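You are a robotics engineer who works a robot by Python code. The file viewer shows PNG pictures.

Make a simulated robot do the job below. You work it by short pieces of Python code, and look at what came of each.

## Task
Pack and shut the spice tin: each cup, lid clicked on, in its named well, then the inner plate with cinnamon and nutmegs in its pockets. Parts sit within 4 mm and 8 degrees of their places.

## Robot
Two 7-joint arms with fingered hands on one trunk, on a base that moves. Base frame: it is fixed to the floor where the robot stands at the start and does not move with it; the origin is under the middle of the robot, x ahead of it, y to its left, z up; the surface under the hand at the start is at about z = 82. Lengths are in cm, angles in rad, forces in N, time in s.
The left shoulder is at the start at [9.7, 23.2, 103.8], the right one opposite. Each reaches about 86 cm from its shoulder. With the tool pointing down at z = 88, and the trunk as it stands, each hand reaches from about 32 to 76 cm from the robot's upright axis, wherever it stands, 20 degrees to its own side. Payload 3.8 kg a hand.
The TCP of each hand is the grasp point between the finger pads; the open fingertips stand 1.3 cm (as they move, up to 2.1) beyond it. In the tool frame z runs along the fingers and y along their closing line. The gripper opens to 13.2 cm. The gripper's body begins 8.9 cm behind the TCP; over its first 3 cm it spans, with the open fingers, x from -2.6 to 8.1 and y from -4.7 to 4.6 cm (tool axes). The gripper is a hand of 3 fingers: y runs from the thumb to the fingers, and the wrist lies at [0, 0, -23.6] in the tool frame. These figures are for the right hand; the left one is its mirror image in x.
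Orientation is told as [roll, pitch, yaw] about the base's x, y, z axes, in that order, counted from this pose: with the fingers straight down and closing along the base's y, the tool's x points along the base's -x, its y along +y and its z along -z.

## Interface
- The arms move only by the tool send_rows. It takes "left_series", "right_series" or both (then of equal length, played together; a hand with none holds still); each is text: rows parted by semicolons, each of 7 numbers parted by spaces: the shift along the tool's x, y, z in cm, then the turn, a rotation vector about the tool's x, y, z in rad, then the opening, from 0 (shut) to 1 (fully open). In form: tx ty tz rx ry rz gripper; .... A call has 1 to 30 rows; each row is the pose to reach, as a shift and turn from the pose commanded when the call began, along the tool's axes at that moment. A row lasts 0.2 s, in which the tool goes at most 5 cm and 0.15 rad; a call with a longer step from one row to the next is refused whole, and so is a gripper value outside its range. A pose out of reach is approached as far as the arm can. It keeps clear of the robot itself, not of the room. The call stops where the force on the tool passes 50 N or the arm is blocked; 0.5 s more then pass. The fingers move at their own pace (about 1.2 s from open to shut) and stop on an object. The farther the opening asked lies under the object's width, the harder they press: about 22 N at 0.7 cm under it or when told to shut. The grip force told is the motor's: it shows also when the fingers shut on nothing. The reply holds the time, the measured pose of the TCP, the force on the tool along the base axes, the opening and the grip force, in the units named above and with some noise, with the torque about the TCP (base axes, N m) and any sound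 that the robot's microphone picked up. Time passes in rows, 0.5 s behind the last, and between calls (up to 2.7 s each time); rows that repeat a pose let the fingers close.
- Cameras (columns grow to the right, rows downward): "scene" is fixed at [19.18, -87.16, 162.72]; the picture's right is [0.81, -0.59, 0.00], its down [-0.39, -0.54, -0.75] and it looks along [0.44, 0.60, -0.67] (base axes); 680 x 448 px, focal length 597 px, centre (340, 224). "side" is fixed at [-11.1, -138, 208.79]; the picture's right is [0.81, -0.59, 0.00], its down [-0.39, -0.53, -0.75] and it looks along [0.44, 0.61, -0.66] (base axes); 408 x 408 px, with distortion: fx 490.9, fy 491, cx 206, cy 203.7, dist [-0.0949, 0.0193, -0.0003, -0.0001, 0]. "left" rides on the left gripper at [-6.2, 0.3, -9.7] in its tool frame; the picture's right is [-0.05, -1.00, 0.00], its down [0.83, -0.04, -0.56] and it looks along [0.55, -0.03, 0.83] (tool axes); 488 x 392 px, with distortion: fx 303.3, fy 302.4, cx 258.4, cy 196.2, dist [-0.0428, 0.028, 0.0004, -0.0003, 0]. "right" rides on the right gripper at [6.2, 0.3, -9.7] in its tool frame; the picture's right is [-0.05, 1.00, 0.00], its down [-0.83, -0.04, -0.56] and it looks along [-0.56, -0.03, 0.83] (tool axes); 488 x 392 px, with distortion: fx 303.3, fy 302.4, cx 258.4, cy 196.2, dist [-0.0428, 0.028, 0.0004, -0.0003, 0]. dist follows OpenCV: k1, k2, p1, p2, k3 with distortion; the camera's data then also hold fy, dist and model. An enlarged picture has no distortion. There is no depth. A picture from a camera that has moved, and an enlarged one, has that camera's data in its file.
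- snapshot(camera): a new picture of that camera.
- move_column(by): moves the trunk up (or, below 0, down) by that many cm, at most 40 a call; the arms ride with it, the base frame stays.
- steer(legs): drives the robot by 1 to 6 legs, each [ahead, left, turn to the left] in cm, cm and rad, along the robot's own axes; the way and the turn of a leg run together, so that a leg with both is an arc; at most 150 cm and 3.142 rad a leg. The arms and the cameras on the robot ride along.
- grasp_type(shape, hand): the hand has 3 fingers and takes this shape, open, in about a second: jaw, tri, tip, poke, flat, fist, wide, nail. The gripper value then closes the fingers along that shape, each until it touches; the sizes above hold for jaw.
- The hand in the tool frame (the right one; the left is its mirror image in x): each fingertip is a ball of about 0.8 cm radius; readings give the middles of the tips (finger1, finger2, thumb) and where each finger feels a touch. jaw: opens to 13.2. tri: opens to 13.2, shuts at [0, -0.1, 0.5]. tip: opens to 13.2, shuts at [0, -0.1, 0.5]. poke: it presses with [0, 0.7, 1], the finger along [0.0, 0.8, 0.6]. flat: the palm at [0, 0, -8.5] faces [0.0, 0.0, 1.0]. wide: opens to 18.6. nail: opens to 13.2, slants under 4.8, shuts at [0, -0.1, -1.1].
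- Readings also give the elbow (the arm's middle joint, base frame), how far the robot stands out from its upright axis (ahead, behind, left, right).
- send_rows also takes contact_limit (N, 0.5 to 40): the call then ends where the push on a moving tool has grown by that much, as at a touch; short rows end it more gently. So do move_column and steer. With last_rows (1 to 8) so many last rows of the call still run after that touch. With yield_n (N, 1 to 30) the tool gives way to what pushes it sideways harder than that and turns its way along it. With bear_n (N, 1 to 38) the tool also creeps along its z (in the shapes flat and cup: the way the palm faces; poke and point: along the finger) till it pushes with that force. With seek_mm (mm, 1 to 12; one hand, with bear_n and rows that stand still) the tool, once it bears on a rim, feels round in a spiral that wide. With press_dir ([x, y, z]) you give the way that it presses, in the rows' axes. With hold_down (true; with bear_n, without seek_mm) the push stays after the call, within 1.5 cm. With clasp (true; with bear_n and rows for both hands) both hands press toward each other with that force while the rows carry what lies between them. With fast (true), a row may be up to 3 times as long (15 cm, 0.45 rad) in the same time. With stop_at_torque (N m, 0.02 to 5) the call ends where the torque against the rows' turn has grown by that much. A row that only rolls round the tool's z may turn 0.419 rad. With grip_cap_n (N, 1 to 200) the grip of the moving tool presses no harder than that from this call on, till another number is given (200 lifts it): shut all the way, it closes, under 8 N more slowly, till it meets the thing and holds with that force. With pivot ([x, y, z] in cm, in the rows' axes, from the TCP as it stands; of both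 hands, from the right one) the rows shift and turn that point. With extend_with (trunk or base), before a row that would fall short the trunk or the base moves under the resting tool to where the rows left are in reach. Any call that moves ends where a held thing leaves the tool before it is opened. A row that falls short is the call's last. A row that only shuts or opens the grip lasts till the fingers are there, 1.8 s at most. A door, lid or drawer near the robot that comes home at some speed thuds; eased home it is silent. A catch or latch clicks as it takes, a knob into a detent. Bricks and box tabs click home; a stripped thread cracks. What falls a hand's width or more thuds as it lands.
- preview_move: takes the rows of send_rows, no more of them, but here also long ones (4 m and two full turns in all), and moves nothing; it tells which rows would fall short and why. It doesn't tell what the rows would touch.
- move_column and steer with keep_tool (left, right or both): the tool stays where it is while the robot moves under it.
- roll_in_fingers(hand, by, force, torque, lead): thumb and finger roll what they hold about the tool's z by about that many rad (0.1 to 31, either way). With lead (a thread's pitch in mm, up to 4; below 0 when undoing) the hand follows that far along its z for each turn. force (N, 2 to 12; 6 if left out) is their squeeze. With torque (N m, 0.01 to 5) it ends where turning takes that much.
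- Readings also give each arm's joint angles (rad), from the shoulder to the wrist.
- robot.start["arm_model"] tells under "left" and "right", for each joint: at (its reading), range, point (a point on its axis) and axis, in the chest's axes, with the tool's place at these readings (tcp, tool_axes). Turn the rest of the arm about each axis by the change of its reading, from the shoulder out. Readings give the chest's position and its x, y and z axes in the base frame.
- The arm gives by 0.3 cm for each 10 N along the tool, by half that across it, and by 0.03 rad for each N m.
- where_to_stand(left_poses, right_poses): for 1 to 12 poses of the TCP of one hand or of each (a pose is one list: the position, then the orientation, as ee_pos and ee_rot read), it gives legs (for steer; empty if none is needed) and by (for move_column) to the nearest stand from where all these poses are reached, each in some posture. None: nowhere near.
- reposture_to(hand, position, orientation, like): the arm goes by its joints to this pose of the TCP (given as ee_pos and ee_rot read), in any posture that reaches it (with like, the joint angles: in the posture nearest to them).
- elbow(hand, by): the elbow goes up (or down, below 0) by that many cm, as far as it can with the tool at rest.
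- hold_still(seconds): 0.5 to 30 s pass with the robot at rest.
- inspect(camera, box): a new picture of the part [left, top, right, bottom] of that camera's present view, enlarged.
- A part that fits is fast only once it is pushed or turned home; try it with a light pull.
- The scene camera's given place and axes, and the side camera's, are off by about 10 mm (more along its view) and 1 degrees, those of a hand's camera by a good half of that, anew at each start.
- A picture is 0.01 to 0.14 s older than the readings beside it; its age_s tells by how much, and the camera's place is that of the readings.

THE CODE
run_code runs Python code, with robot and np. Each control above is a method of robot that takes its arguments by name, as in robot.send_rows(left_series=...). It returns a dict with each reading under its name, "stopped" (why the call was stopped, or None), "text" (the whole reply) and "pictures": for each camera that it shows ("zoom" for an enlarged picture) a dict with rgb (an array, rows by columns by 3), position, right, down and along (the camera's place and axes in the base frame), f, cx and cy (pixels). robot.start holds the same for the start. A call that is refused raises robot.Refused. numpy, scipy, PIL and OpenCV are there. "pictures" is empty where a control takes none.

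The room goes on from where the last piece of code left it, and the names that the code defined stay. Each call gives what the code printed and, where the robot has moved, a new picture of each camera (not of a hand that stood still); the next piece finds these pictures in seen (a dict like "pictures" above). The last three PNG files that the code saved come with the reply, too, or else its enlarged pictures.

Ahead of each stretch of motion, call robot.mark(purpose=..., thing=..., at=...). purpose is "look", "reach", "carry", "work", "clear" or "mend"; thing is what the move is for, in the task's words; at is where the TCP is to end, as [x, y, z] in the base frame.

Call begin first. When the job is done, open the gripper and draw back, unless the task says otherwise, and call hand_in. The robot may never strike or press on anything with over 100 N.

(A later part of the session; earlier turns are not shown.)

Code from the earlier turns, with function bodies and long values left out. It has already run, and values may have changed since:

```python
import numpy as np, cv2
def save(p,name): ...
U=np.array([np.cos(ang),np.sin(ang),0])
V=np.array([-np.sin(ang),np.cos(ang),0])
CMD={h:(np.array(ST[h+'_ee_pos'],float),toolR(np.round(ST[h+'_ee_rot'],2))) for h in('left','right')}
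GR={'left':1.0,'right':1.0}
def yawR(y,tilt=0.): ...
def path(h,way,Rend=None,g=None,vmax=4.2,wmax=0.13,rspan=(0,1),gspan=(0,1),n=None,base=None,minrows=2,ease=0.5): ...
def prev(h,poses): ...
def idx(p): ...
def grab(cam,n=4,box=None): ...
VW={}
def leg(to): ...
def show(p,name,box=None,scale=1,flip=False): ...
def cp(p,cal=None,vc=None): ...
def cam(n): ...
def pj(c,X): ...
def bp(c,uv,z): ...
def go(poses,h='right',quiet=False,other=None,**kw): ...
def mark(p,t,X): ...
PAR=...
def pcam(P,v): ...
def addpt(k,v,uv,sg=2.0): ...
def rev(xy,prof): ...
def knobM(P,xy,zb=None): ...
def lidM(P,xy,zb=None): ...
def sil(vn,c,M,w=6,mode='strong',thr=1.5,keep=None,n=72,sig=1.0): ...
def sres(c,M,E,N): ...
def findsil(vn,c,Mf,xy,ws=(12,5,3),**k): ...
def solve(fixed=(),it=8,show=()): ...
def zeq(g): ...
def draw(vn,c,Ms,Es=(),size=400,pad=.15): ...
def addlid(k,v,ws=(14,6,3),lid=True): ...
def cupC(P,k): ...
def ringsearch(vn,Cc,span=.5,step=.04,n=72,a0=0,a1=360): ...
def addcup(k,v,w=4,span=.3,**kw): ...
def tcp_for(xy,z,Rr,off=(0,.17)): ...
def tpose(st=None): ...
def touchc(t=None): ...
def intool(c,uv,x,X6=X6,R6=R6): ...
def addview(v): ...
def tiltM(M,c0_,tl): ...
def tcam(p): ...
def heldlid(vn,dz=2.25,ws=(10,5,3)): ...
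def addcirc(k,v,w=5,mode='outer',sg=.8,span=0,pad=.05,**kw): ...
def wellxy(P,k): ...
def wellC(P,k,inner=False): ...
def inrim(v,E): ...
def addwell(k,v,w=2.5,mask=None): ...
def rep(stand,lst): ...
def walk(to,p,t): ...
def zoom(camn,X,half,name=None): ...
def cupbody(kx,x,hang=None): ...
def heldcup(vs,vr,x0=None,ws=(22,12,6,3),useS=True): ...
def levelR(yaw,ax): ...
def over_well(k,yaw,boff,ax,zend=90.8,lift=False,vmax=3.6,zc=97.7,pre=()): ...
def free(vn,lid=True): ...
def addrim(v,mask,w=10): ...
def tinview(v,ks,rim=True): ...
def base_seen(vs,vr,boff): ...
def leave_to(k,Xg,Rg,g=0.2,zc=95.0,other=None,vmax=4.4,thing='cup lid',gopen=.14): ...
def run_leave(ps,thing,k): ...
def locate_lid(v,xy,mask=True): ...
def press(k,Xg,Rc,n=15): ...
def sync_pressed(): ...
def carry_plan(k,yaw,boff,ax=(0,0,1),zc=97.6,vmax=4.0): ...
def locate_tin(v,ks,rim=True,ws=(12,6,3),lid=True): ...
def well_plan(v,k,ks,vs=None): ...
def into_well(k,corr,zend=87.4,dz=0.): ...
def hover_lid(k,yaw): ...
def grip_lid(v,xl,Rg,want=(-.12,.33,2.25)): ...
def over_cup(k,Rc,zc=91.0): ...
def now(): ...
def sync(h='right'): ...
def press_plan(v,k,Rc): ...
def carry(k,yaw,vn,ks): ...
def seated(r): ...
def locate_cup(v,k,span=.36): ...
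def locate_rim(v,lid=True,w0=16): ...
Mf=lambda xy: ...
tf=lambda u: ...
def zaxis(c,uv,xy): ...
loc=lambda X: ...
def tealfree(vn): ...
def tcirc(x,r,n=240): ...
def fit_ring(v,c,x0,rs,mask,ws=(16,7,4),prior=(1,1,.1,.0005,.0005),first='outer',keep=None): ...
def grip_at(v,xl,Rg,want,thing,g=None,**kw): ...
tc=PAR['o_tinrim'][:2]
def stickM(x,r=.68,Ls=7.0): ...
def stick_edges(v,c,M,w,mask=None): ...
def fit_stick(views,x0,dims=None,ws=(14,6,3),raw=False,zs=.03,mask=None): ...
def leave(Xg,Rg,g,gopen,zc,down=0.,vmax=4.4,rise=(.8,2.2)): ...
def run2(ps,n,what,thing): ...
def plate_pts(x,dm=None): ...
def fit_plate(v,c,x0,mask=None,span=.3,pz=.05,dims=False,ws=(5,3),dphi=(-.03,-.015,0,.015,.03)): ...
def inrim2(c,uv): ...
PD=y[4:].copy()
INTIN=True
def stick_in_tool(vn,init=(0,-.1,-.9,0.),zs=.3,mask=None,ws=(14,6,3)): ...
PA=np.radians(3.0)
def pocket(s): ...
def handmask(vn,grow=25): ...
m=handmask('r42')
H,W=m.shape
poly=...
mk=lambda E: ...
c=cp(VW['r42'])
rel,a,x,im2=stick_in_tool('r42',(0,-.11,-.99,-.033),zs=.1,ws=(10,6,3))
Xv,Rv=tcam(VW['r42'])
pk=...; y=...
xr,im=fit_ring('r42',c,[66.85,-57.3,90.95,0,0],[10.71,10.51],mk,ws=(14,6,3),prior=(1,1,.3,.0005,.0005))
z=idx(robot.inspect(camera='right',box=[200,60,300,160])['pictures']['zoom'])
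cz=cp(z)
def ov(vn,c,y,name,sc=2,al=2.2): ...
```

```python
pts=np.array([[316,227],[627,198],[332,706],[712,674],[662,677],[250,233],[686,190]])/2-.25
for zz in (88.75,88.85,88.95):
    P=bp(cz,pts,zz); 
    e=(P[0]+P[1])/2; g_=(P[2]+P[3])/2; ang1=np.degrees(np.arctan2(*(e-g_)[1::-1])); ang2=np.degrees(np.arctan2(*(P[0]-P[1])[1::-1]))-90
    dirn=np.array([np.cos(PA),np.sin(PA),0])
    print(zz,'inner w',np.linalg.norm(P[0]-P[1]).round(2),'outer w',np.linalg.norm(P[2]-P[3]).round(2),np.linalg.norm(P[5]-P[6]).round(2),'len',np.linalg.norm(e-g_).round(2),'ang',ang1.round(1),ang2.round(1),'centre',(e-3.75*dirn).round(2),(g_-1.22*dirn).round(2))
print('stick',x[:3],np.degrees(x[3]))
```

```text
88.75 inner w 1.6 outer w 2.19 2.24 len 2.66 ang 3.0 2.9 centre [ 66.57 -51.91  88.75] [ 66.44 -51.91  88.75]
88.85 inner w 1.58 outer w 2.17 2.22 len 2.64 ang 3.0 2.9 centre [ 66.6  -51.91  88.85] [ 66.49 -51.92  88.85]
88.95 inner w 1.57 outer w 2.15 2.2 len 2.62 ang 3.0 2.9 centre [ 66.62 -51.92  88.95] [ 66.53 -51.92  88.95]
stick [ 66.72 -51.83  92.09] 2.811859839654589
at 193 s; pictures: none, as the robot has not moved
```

```python
X0,Rc=CMD['right']
dxy=np.array([66.57,-51.91])-x[:2]; print(dxy)
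ps=[(X0+np.r_[dxy*f_,-dz],Rc,0.0) for f_,dz in ((.4,.45),(.8,.95),(1,1.45),(1,1.9),(1,2.2),(1,2.4),(1,2.55),(1,2.65))]
mark('carry','cinnamon stick',ps[-1][0]); r=go(ps,contact_limit=2.5); print(r['right_touch'])
VW['r43']=grab('right',3); show(VW['r43'],'a.png',scale=.75)
z=zoom('scene',[66.7,-52,89],6,'s43'); show(z,'b.png',scale=1.5)
```

```text
[-0.15 -0.08]
t 195.2 stopped stopped in row 8 (right hand): the force on the tool changed by as much as was asked; the commanded pose now lies on the row's line, as far along as the tool got | pos [66.63, -52.06, 88.63] rot [0.003, -0.001, -3.128] F [-0.7, -0.4, 1.2] T [0.02, 0.02, -0.01] gap 0.77 grip 4.8
   q [1.899, 2.361, -1.552, 1.609, 1.901, -1.503, 1.672] tips [[1.16, 1.14, -1.1], [-1.16, 1.1, -1.17], [-0.07, -1.35, -1.26]]
    {'right_touch': [[1.19, 0.65, -0.74], [-1.19, 0.49, -1.06], [-0.02, -0.7, -1.0]], "right joints allow a turn about the tool's z of": [1.396, -4.712], 'stops so far': 1, 'stopped in row 8 (right hand)': "the force on the tool changed by as much as was asked; the commanded pose now lies on the row's line, as far along as the tool got"}
[[1.19, 0.65, -0.74], [-1.19, 0.49, -1.06], [-0.02, -0.7, -1.0]]
at 195 s; pictures: scene, right, side, a.png, b.png
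```

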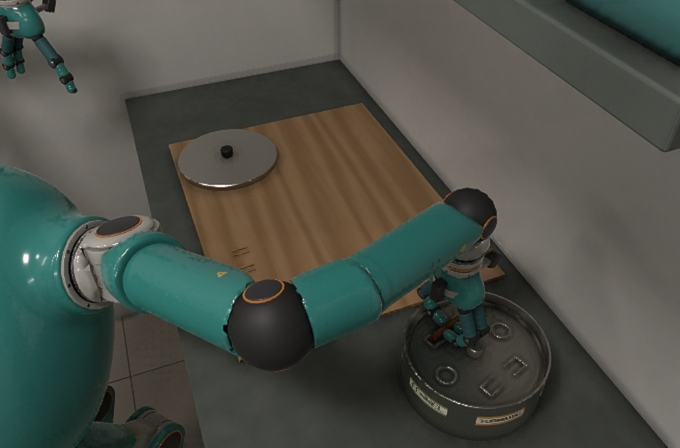

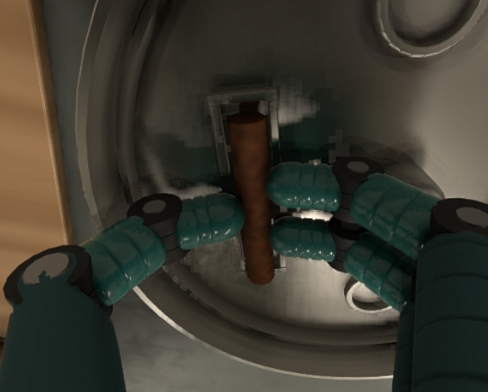

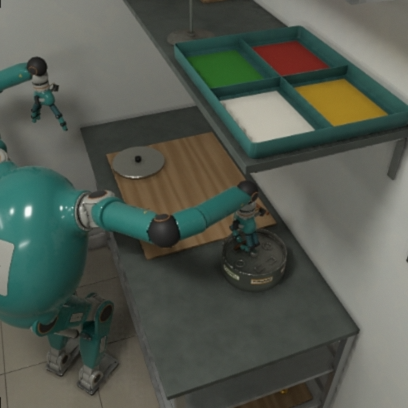

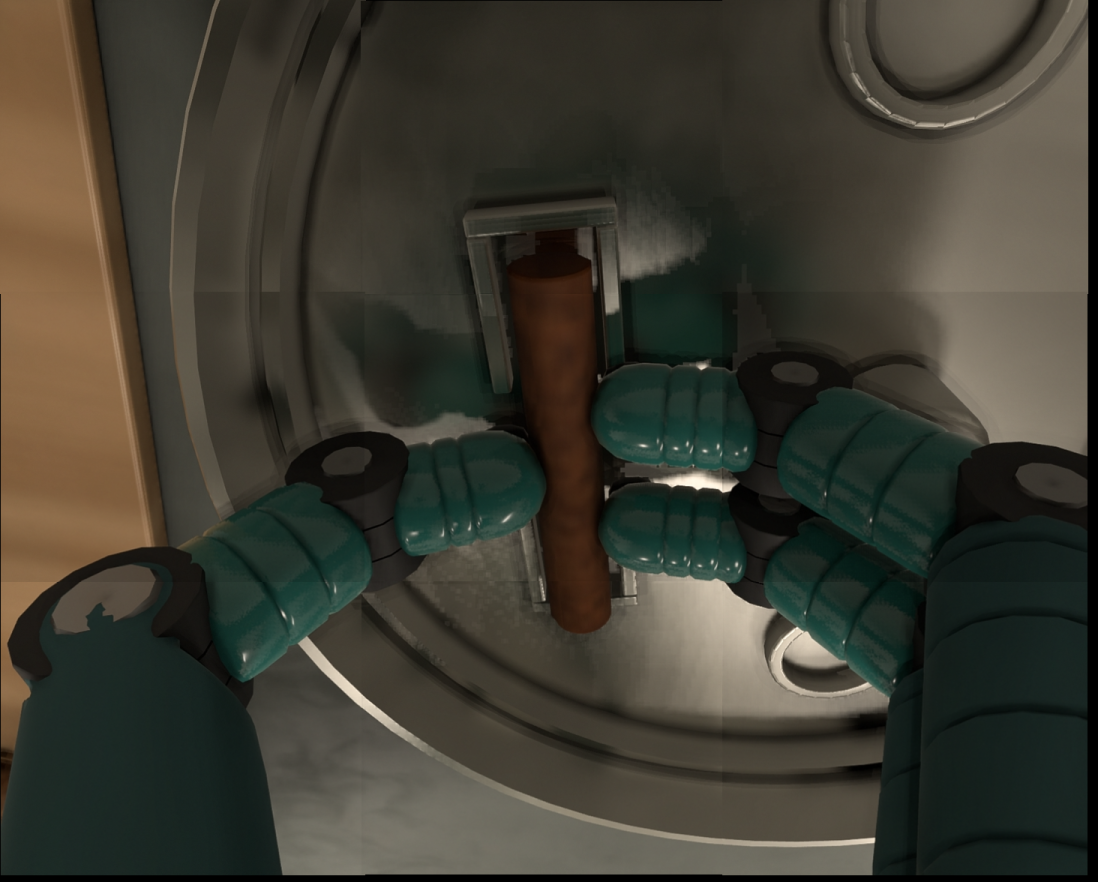

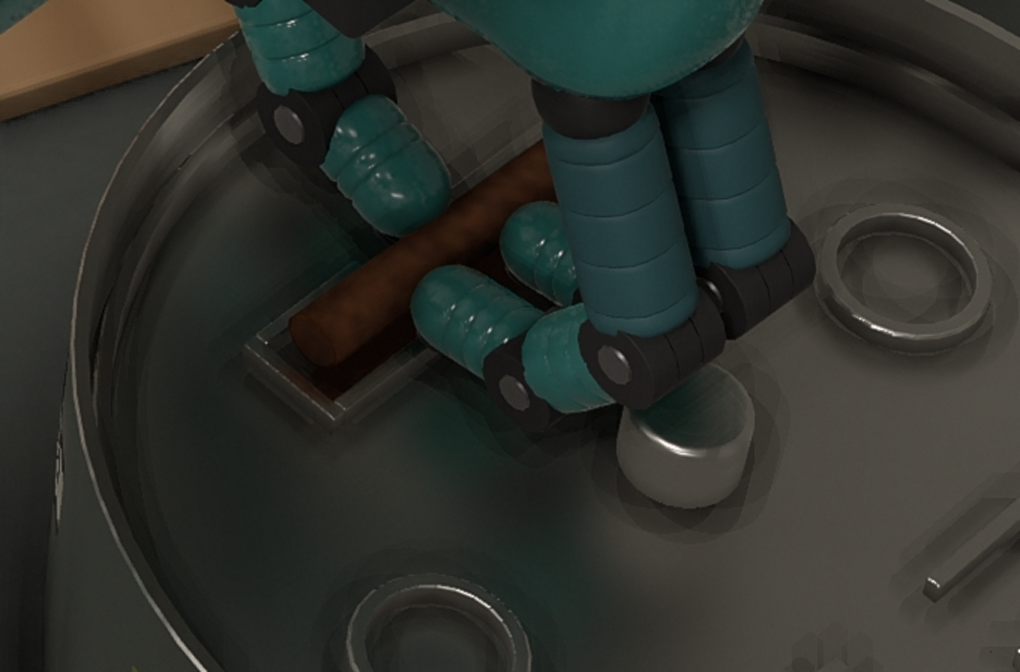

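```python
c=cp(VW['r43']); rel,a,x,im2=stick_in_tool('r43',(0,-.11,-.99,-.033),zs=.1,ws=(10,6,3))
z=idx(robot.inspect(camera='right',box=[195,75,295,175])['pictures']['zoom']); z['cam']='right'; VW['r43z']=z; ov('r43z',cp(z),None,'a.png')
z=idx(robot.inspect(camera='right',box=[215,225,315,305])['pictures']['zoom']); z['cam']='right'; VW['r43y']=z; ov('r43y',cp(z),None,'b.png')
print(tcam(VW['r43'])[0])
```

```text
stick [ 66.55 -51.97  89.61] deg 2.4 r,L [0.57 7.  ] med 0.98 [58]
in tool [-0.03 -0.08 -0.9 ] angle -1.6
[ 66.59 -52.05  88.7 ]
at 195 s; pictures: a.png, b.png
```

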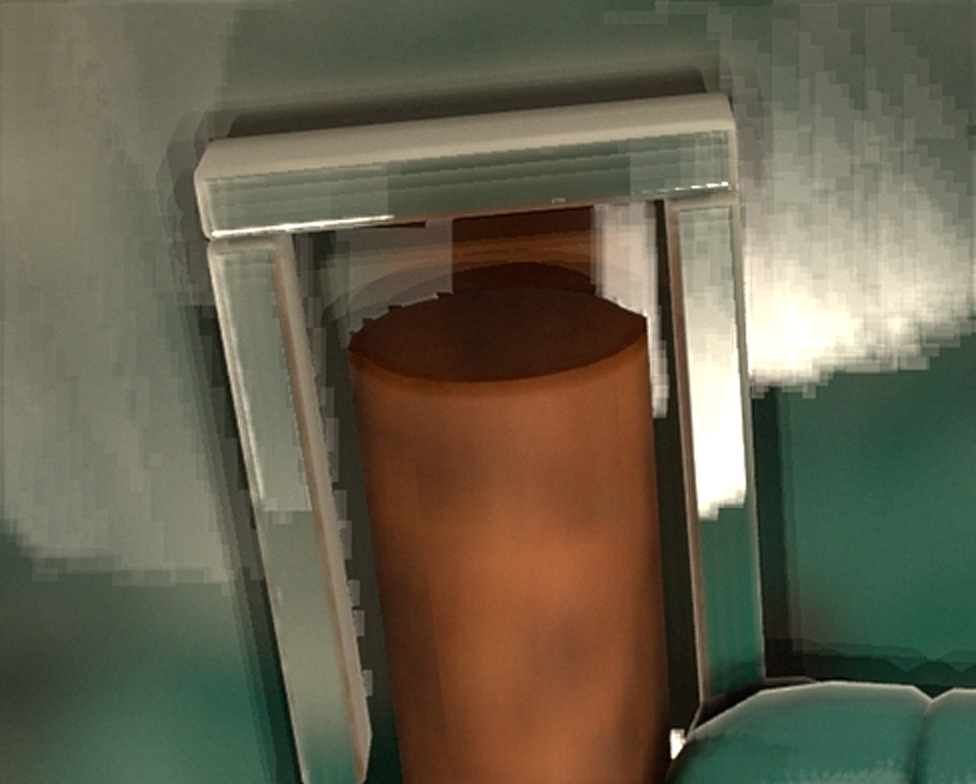

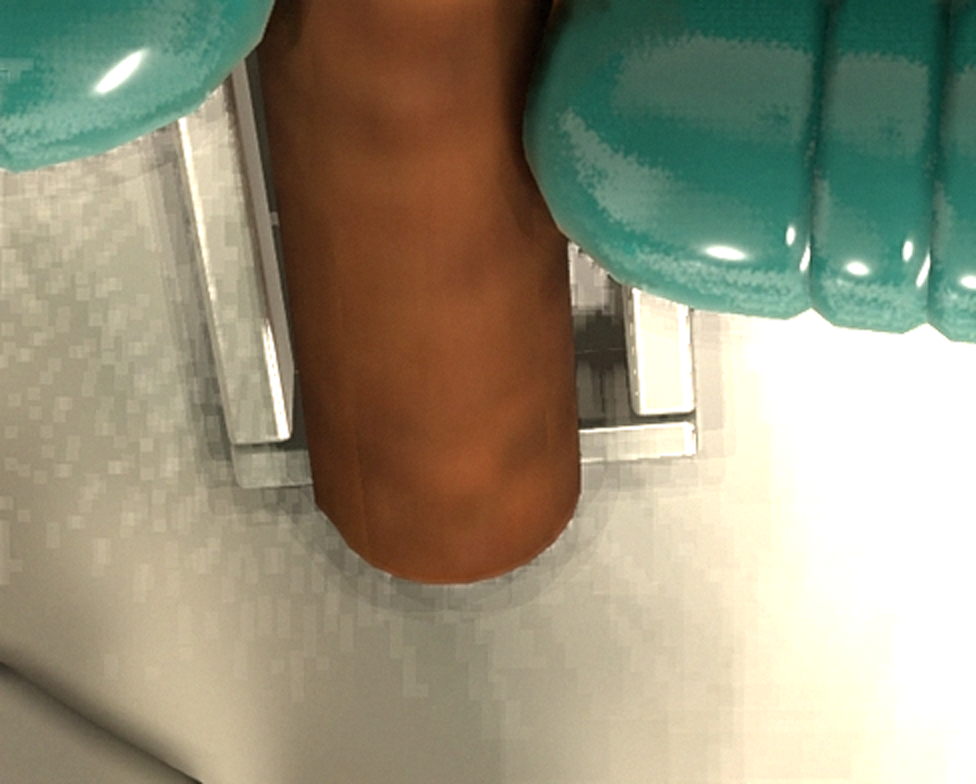

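```python
cz=cp(VW['r43z']); cy_=cp(VW['r43y']); dirn=np.array([np.cos(PA),np.sin(PA),0]); nrm=np.array([-np.sin(PA),np.cos(PA),0])
for zz in (88.7,88.8,88.9,89.0):
    A=bp(cz,np.array([[292,233],[667,199],[208,240],[738,193]])/2-.25,zz); B=bp(cy_,np.array([[288,440],[637,415],[230,444],[694,412]])/2-.25,zz)
    print(zz,'w',np.linalg.norm(A[2]-A[3]).round(2),np.linalg.norm(B[2]-B[3]).round(2),'L',np.linalg.norm(A[:2].mean(0)-B[:2].mean(0)).round(2),'centre',((A[:2].mean(0)+B[:2].mean(0))/2).round(2),'ang',np.degrees(np.arctan2(*(A[:2].mean(0)-B[:2].mean(0))[1::-1])).round(1))
for zz in (89.6,89.7):
    S=bp(cz,np.array([[349,348],[646,322]])/2-.25,zz); T=bp(cy_,np.array([[315,500],[580,490]])/2-.25,zz)
    print(zz,'stick w',np.linalg.norm(S[0]-S[1]).round(2),np.linalg.norm(T[0]-T[1]).round(2),'L',np.linalg.norm(S.mean(0)-T.mean(0)).round(2),'centre',((S.mean(0)+T.mean(0))/2).round(2),'ang',np.degrees(np.arctan2(*(S.mean(0)-T.mean(0))[1::-1])).round(1))
```

```text
88.7 w 2.26 2.26 L 7.88 centre [ 66.35 -51.97  88.7 ] ang 2.8
88.8 w 2.24 2.24 L 7.8 centre [ 66.41 -51.97  88.8 ] ang 2.8
88.9 w 2.22 2.22 L 7.72 centre [ 66.48 -51.97  88.9 ] ang 2.8
89.0 w 2.19 2.2 L 7.64 centre [ 66.55 -51.97  89.  ] ang 2.8
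89.6 stick w 1.19 1.19 L 7.12 centre [ 66.51 -51.97  89.6 ] ang 1.9
89.7 stick w 1.17 1.18 L 7.04 centre [ 66.58 -51.98  89.7 ] ang 1.9
at 195 s; pictures: none, as the robot has not moved
```

```python
sync(); X0,Rc=CMD['right']; g=1.8/13.2
mark('clear','cinnamon stick',X0+[0,0,1.6])
r=go([(X0,Rc,g),(X0,Rc,g),(X0+[0,0,.5],Rc,g),(X0+[0,0,1.6],Rc,g)])
VW['r44']=grab('right',3); show(VW['r44'],'a.png',scale=.75)
z=zoom('scene',[66.7,-52,89],6,'s44'); show(z,'b.png',scale=1.5)
```

```text
t 197.1 stopped None | pos [66.28, -52.1, 90.14] rot [0.001, -0.001, -3.128] F [-0.3, 0.2, -0.2] T [0.01, -0.02, -0.01] gap 1.88 grip 0.1
   q [1.894, 2.363, -1.504, 1.595, 1.906, -1.548, 1.67] tips [[1.22, 1.7, -1.11], [-1.22, 1.63, -1.16], [0.05, -1.86, -1.23]]
    {"right joints allow a turn about the tool's z of": [1.396, -4.712], 'stops so far': 1}
at 197 s; pictures: scene, right, side, a.png, b.png
```

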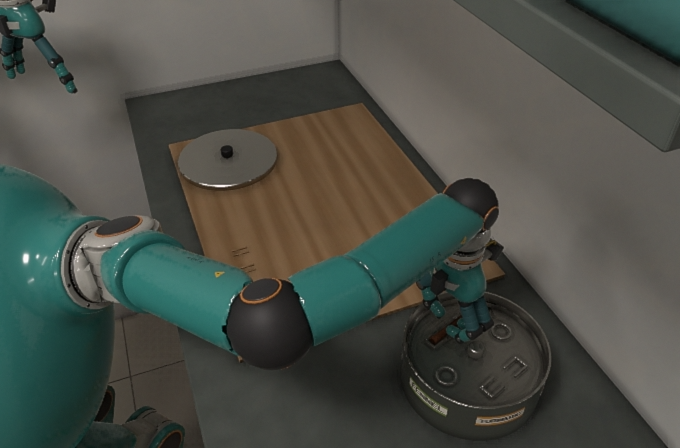

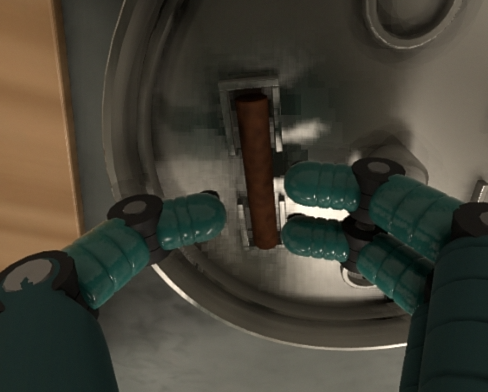

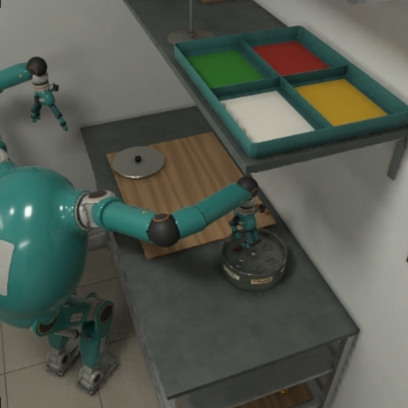

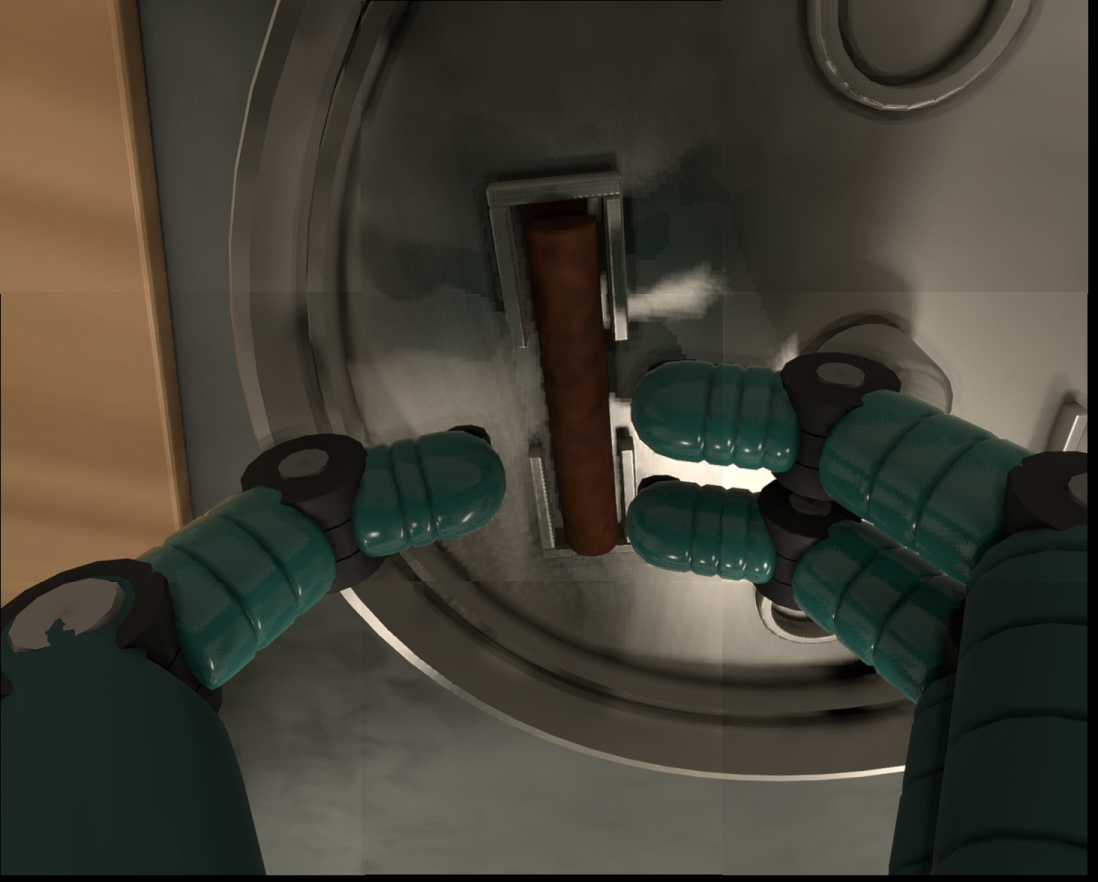

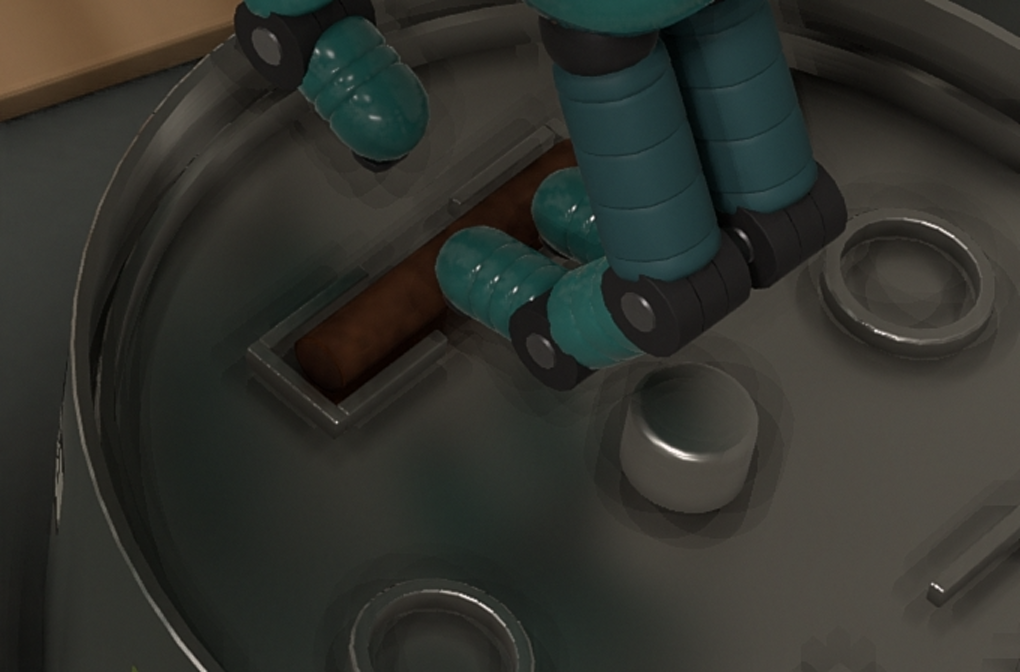

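```python
x,ims=fit_stick(['r44'],[66.5,-52.0,89.05,np.radians(3)],raw=True,zs=.3,ws=(8,5,3)); save(ims[0],'a.png')
z=zoom('scene',[90,-37.6,84],9,'s45'); cs=cam('s45') if False else cp(z)
im=cv2.resize(cv2.convertScaleAbs(z['rgb'],alpha=1.5),None,fx=1.5,fy=1.5,interpolation=cv2.INTER_CUBIC)
for u_,zz,col in ((100.55,82.1,(0,255,255)),(97.3,83.17,(255,0,255))):
    for v_ in np.arange(-30,10,1.):
        q=(pj(cs,(u_*U+v_*V+[0,0,zz])[None])[0]+.5)*1.5-.5; cv2.circle(im,tuple(np.int32(q*16)),24,col,-1,cv2.LINE_AA,4)
save(im,'b.png')
x2_,ims=fit_stick(['s45'],[87.93,-37.65,83.75,np.radians(-89)],raw=True,zs=.03); save(ims[0],'c.png'); print(x2_[:3]@U,x2_[:3]@V)
```

```text
stick [ 66.5  -52.    89.05] deg 3.0 r,L [0.57 7.  ] med 1.89 [38]
stick [  89.1  -109.27   83.75] deg -85.7 r,L [0.57 7.  ] med 0.0 [0]
115.34763421693619 -81.07818479287226
at 197 s; pictures: a.png, b.png, c.png
```

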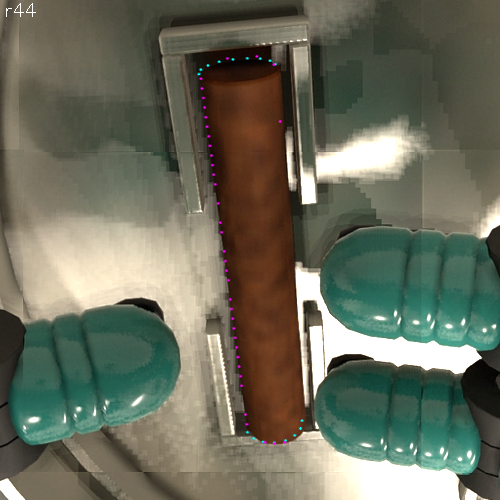

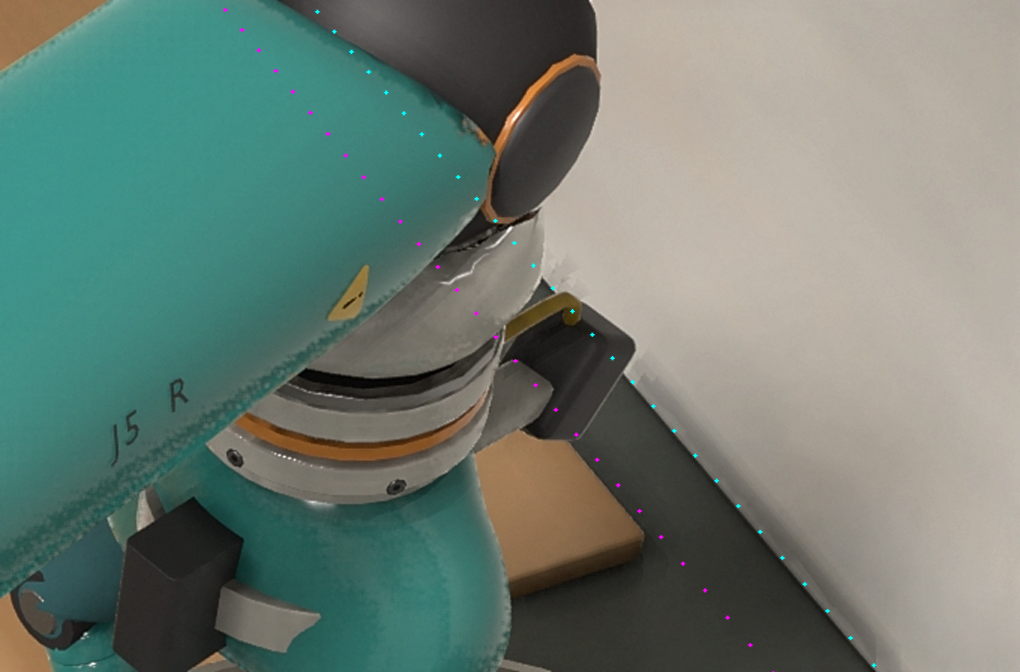

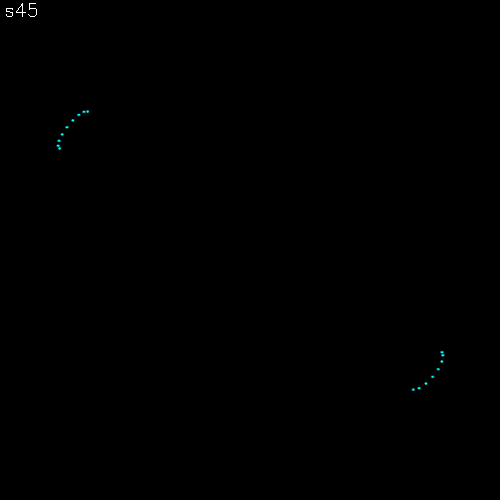

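```python
S2=np.array([87.93,-37.65,83.75]); Rg=yawR(-92); Xg=np.r_[(S2-Rg@np.array([0,2.7,0]))[:2],86.0]
sync(); X0,Rc=CMD['right']; d=Xg[:2]-X0[:2]; D_=np.linalg.norm(d); d/=D_
way=[np.r_[X0[:2]+d*.8,92.0],np.r_[X0[:2]+d*8,92.9],np.r_[X0[:2]+d*16,91.6],np.r_[Xg[:2]-d*2,88.2],Xg]
ps=path('right',way,Rg,g=4.6/13.2,vmax=3.4,rspan=(.03,.9),gspan=(.15,.8),ease=.5)
for p in ps: print(p[0].round(1),round(np.linalg.norm(p[0][:2]-tc),1),end=' ')
print('u end',Xg@U)
r=prev('right',ps)
if 'every row' in r['text']:
    mark('reach','cinnamon stick',Xg); r=go(ps)
    VW['r45']=grab('right',3); show(VW['r45'],'a.png',scale=.75)
    z=zoom('scene',[88,-38,87],9,'s45'); show(z,'b.png',scale=1.5)
```

```text
[ 66.6 -51.8  91.2] 5.4 [ 67.  -51.5  92. ] 5.7 [ 67.8 -50.9  92.3] 6.4 [ 69.  -50.   92.6] 7.5 [ 70.6 -48.8  92.8] 9.2 [ 72.2 -47.5  92.9] 11.0 [ 73.7 -46.4  92.9] 12.8 [ 75.3 -45.2  92.6] 14.7 [ 76.9 -43.9  92.3] 16.6 [ 78.4 -42.8  91.8] 18.5 [ 79.8 -41.7  91.3] 20.2 [ 81.1 -40.7  90.5] 21.8 [ 82.3 -39.8  89.5] 23.3 [ 83.3 -39.   88.5] 24.5 [ 84.1 -38.4  87.6] 25.5 [ 84.8 -37.9  86.7] 26.3 [ 85.2 -37.6  86. ] 26.9 u end 92.21440943027791
17 rows: every row is in reach
t 200.9 stopped None | pos [85.34, -37.45, 85.98] rot [-0.005, -0.002, -1.607] F [-0.1, 0.4, -0.3] T [0.02, 0.02, 0.02] gap 4.75 grip 0.0
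   q [1.845, 1.649, -1.361, 1.011, 1.796, -1.576, 0.286] tips [[1.21, 3.11, -1.07], [-1.25, 3.1, -1.12], [-0.02, -3.22, -1.16]]
    {"right joints allow a turn about the tool's z of": [2.618, -3.142], 'stops so far': 1}
at 201 s; pictures: scene, right, side, a.png, b.png
```

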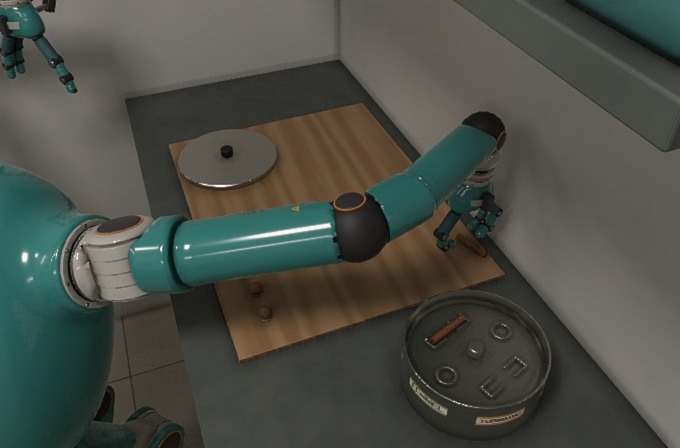

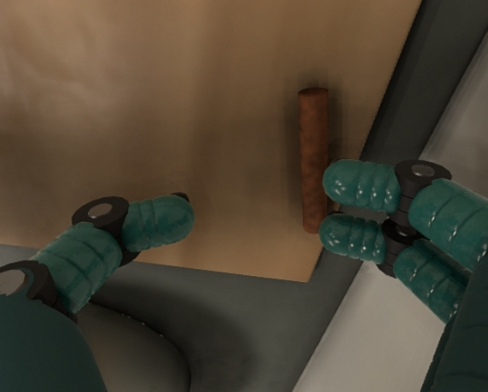

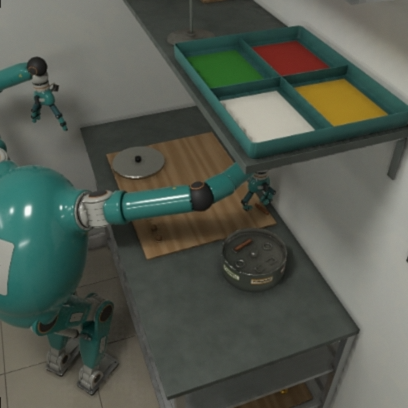

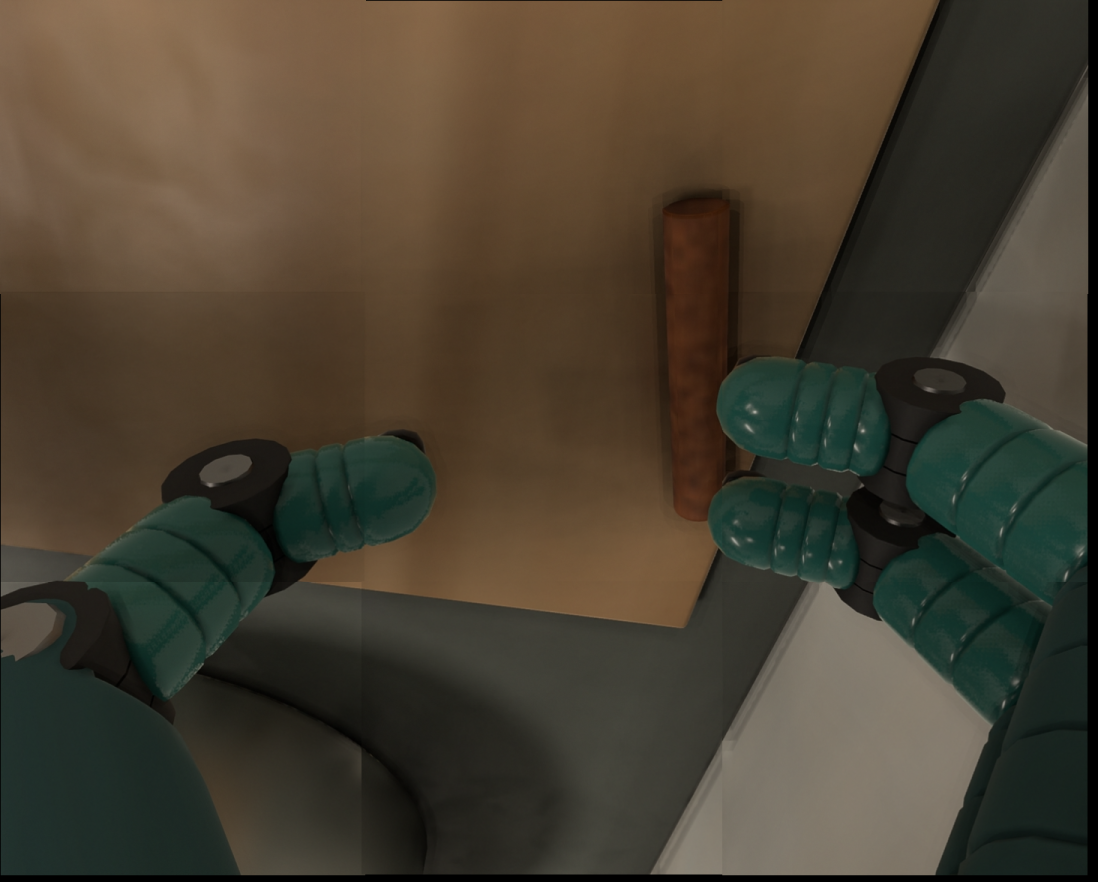

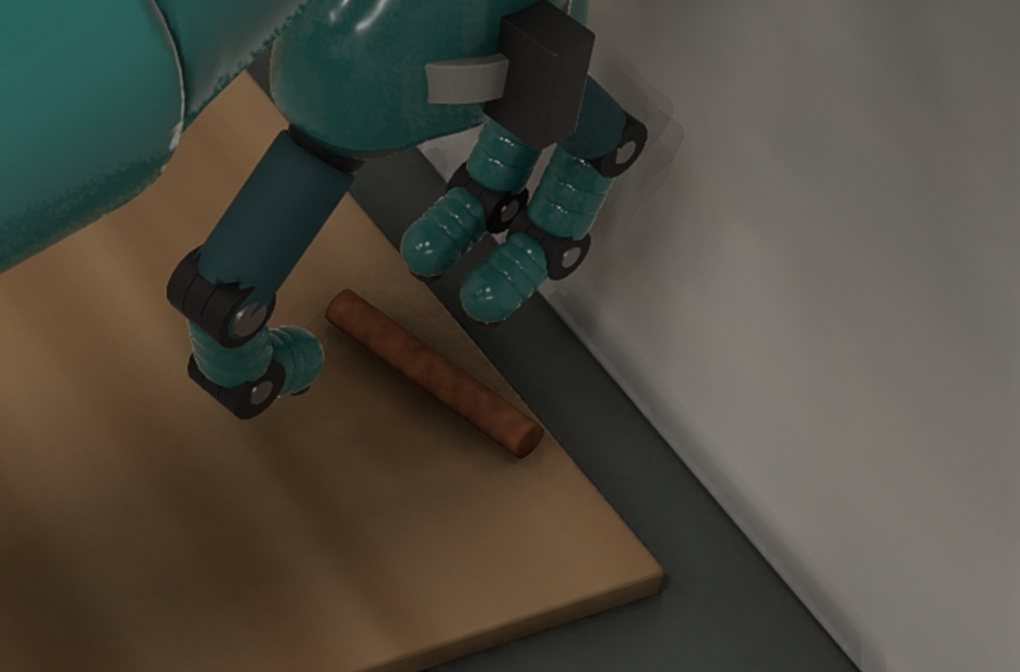

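```python
c=cp(VW['r45']); Xv,Rv=tcam(VW['r45']); print('tcp',Xv,Xv@U, now()[0])
x,ims=fit_stick(['r45','s45'],[87.93,-37.65,83.75,np.radians(-89)],raw=True,zs=.1); 
x,ims=fit_stick(['r45'],[87.93,-37.65,83.75,np.radians(-89)],raw=True,zs=.03); save(ims[0],'a.png'); print('stick in tool',Rv.T@(x[:3]-Xv),'u',x[:3]@U)
xs,ims=fit_stick(['s45'],[87.93,-37.65,83.75,np.radians(-89)],raw=True,zs=.03)
Wp=bp(c,np.array([[1087,66],[933,352],[805,585],[652,872]])/.75,82.1); print('wall foot u',Wp@U)
Bp=bp(c,np.array([[935,10],[800,352],[686,627]])/.75,83.17); print('board edge u',Bp@U)
cs=cp(VW['s45']); print('wall foot u scene',bp(cs,np.array([[540,293],[860,670]])/1.5,82.1)@U)
for nm,uv,xx in (('f2 prox',(626,153),-2.25),('f2 dist',(570,259),-2.2),('f2 tip',(492,291),-1.22),('th prox',(250,319),-1.1),('th dist',(262,391),-1.0)):
    q=intool(cs,np.array(uv)/1.5,xx,Xv,Rv); print(nm,q,'u',(Xv+Rv@q)@U)
for nm,uv,xx in (('f1 dist',(940,380),2.2),('f1 tip',(768,408),1.22),('th prox',(22,630),1.1),('th dist',(226,470),1.0)):
    q=intool(c,np.array(uv)/.75,xx,Xv,Rv); print(nm,q,'u',(Xv+Rv@q)@U)
```

```text
tcp [ 85.35 -37.3   86.05] 92.25718387663512 [ 85.34 -37.37  86.01]
stick [ 87.96 -37.56  83.7 ] deg -89.4 r,L [0.56 7.  ] med 0.48 [51, 90]
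stick [ 87.96 -37.55  83.73] deg -89.8 r,L [0.57 7.  ] med 0.75 [50]
stick in tool [-0.16  2.62  2.31] u 94.83669873383856
stick [ 87.93 -37.65  83.75] deg -89.0 r,L [0.57 7.  ] med 0.7 [89]
wall foot u [100.57 100.57 100.49 100.51]
board edge u [96.91 97.03 97.04]
wall foot u scene [100.49 100.47]
f2 prox [-2.25  6.17 -5.37] u 98.79594146628475
f2 dist [-2.2   4.85 -2.22] u 97.50089665186118
f2 tip [-1.22  3.12 -1.24] u 95.58147743621375
th prox [-1.1  -6.16 -5.12] u 86.5456458062408
th dist [-1.   -5.17 -1.94] u 87.48165392254946
f1 dist [ 2.2   4.91 -2.42] u 96.51620278296056
f1 tip [ 1.22  3.07 -1.32] u 94.95053130849664
th prox [ 1.1  -6.01 -5.03] u 86.1732683634124
th dist [ 1.   -5.1  -1.99] u 87.07548079844122
at 201 s; pictures: a.png
```

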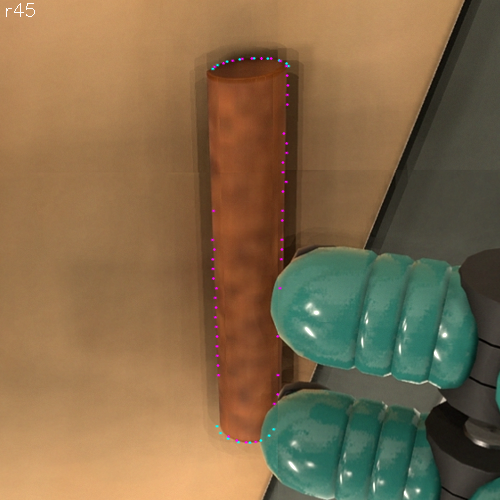

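```python
X0,Rc=CMD['right']; Xg=X0+Rc@np.array([-.1,0,0])-[0,0,.5]; g=7.2/13.2
mark('reach','cinnamon stick',Xg)
r=go(path('right',[Xg],Rc,g=g,n=3,ease=.3),contact_limit=4)
VW['r46']=grab('right',3); show(VW['r46'],'a.png',scale=.75)
z=zoom('scene',[88,-38,87],9,'s46'); show(z,'b.png',scale=1.5)
```

```text
t 202.0 stopped None | pos [85.13, -37.5, 85.64] rot [-0.003, -0.001, -1.607] F [0.0, 0.3, 0.3] T [0.0, -0.02, 0.02] gap 7.81 grip 0.0
   q [1.834, 1.651, -1.361, 1.019, 1.799, -1.564, 0.29] tips [[1.15, 4.34, 0.56], [-1.16, 4.37, 0.47], [-0.01, -4.4, 0.42]]
    {"right joints allow a turn about the tool's z of": [2.618, -3.142], 'stops so far': 1}
at 202 s; pictures: scene, right, side, a.png, b.png
```

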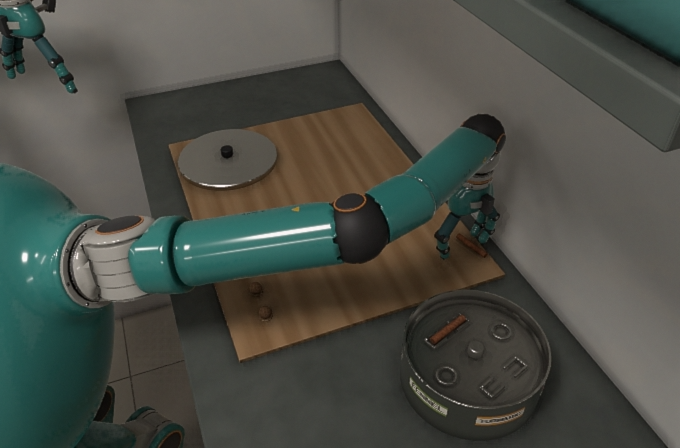

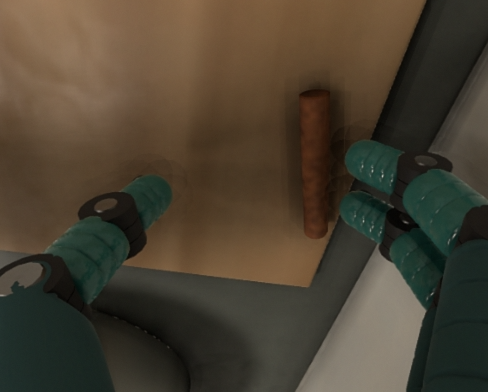

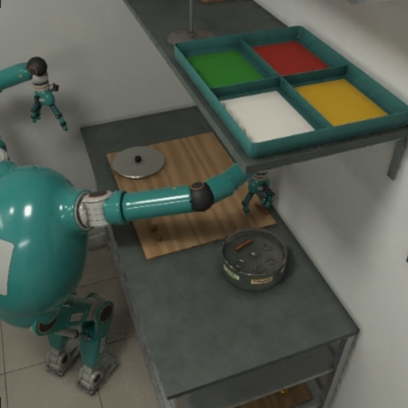

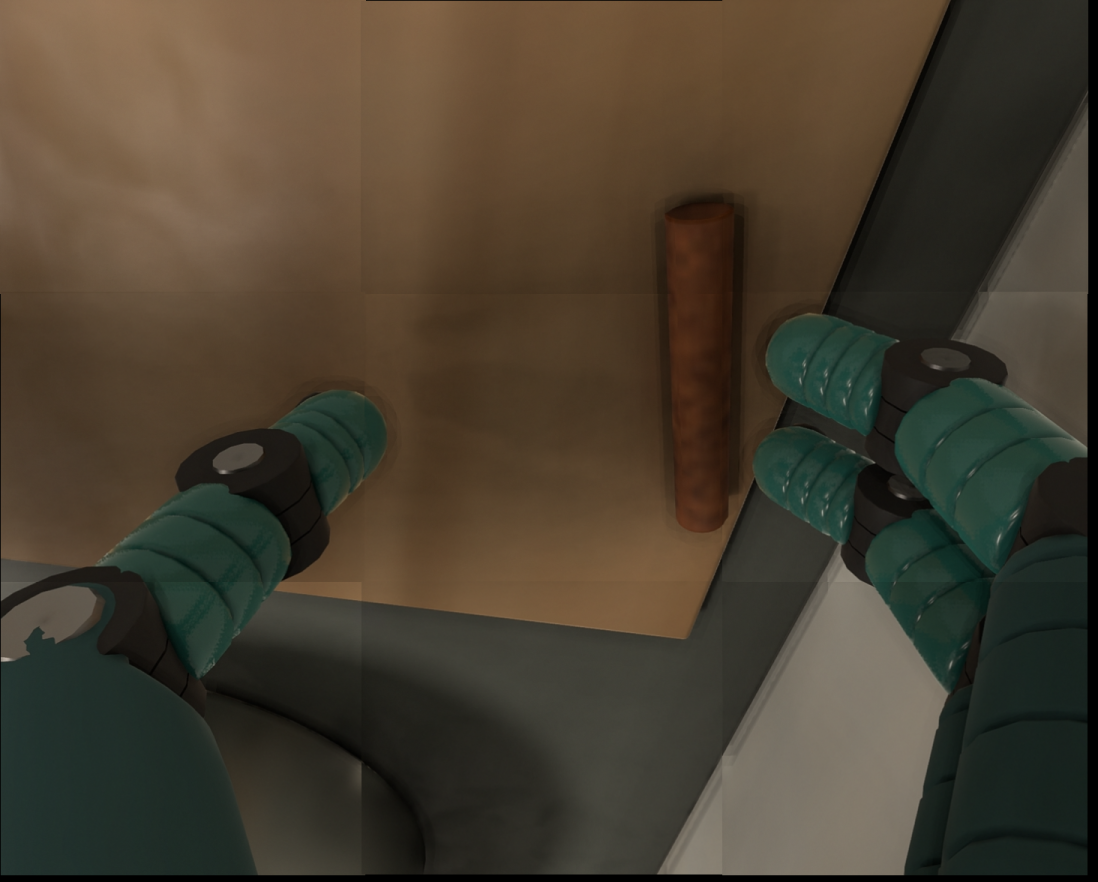

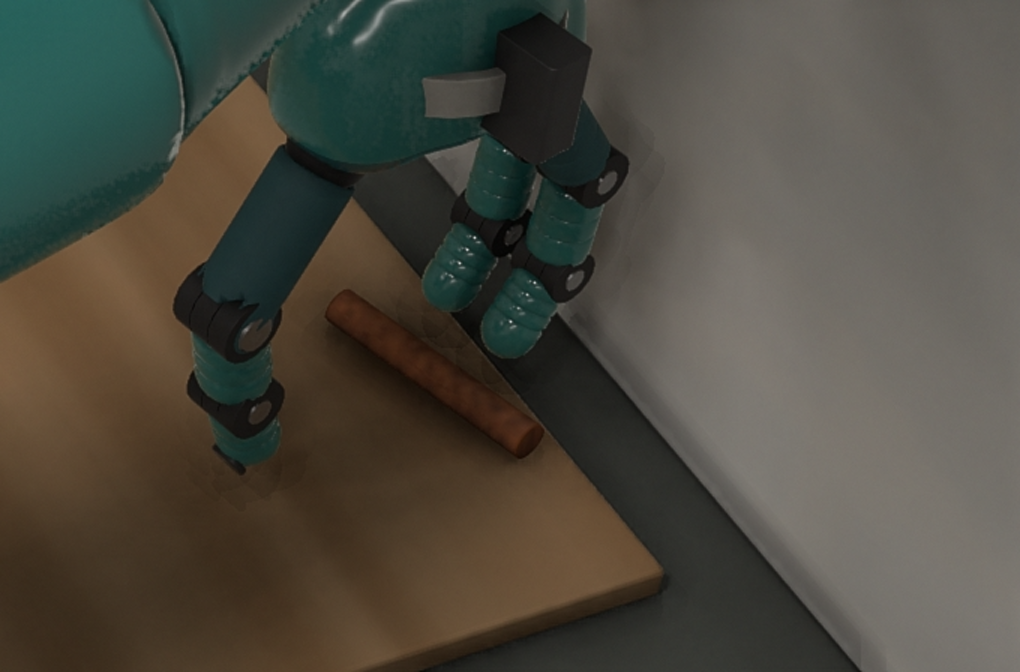

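```python
c=cp(VW['r46']); Xv,Rv=tcam(VW['r46'])
x,ims=fit_stick(['r46'],[87.93,-37.65,83.74,np.radians(-89)],raw=True,zs=.1); rel=Rv.T@(x[:3]-Xv); print('stick in tool',rel,'tcp',Xv,now()[0],CMD['right'][0])
X0,Rc=CMD['right']; g=GR['right']
dz=rel[2]+.57-1.52-.12; gap=4.35-rel[1]-1.25; print('dz',dz,'gap',gap)
ny=-Rc[:,1]
pl=[(0,.35*dz),(.03,.8*dz),(gap*.5,dz),(gap,dz)]+[(gap+s,dz-.2*s) for s in (.35,.75,1.15,1.5,1.8,2.0,2.15,2.2)]
ps=[(X0+ny*a-[0,0,b],Rc,g) for a,b in pl]
mark('work','cinnamon stick',ps[-1][0]); r=go(ps,contact_limit=5); print(r.get('right_touch'))
VW['r47']=grab('right',3); show(VW['r47'],'a.png',scale=.75)
z=zoom('scene',[88,-38,87],9,'s47'); show(z,'b.png',scale=1.5)
```

```text
stick [ 87.98 -37.62  83.7 ] deg -89.5 r,L [0.57 7.  ] med 0.72 [57]
stick in tool [-0.15  2.63  1.91] tcp [ 85.36 -37.38  85.62] [ 85.24 -37.44  85.63] [ 85.23 -37.66  85.5 ]
dz 0.8402473947194827 gap 0.4700406809022071
t 204.6 stopped None | pos [82.55, -37.53, 85.2] rot [-0.003, -0.003, -1.607] F [-0.2, 0.2, 0.3] T [0.0, -0.03, -0.03] gap 7.19 grip 0.1
   q [1.792, 1.754, -1.353, 1.206, 1.824, -1.522, 0.368] tips [[1.15, 4.34, 0.56], [-1.16, 4.37, 0.47], [-0.03, -4.46, 0.37]]
    {"right joints allow a turn about the tool's z of": [2.618, -3.316], 'stops so far': 1}
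None
at 205 s; pictures: scene, right, side, a.png, b.png
```

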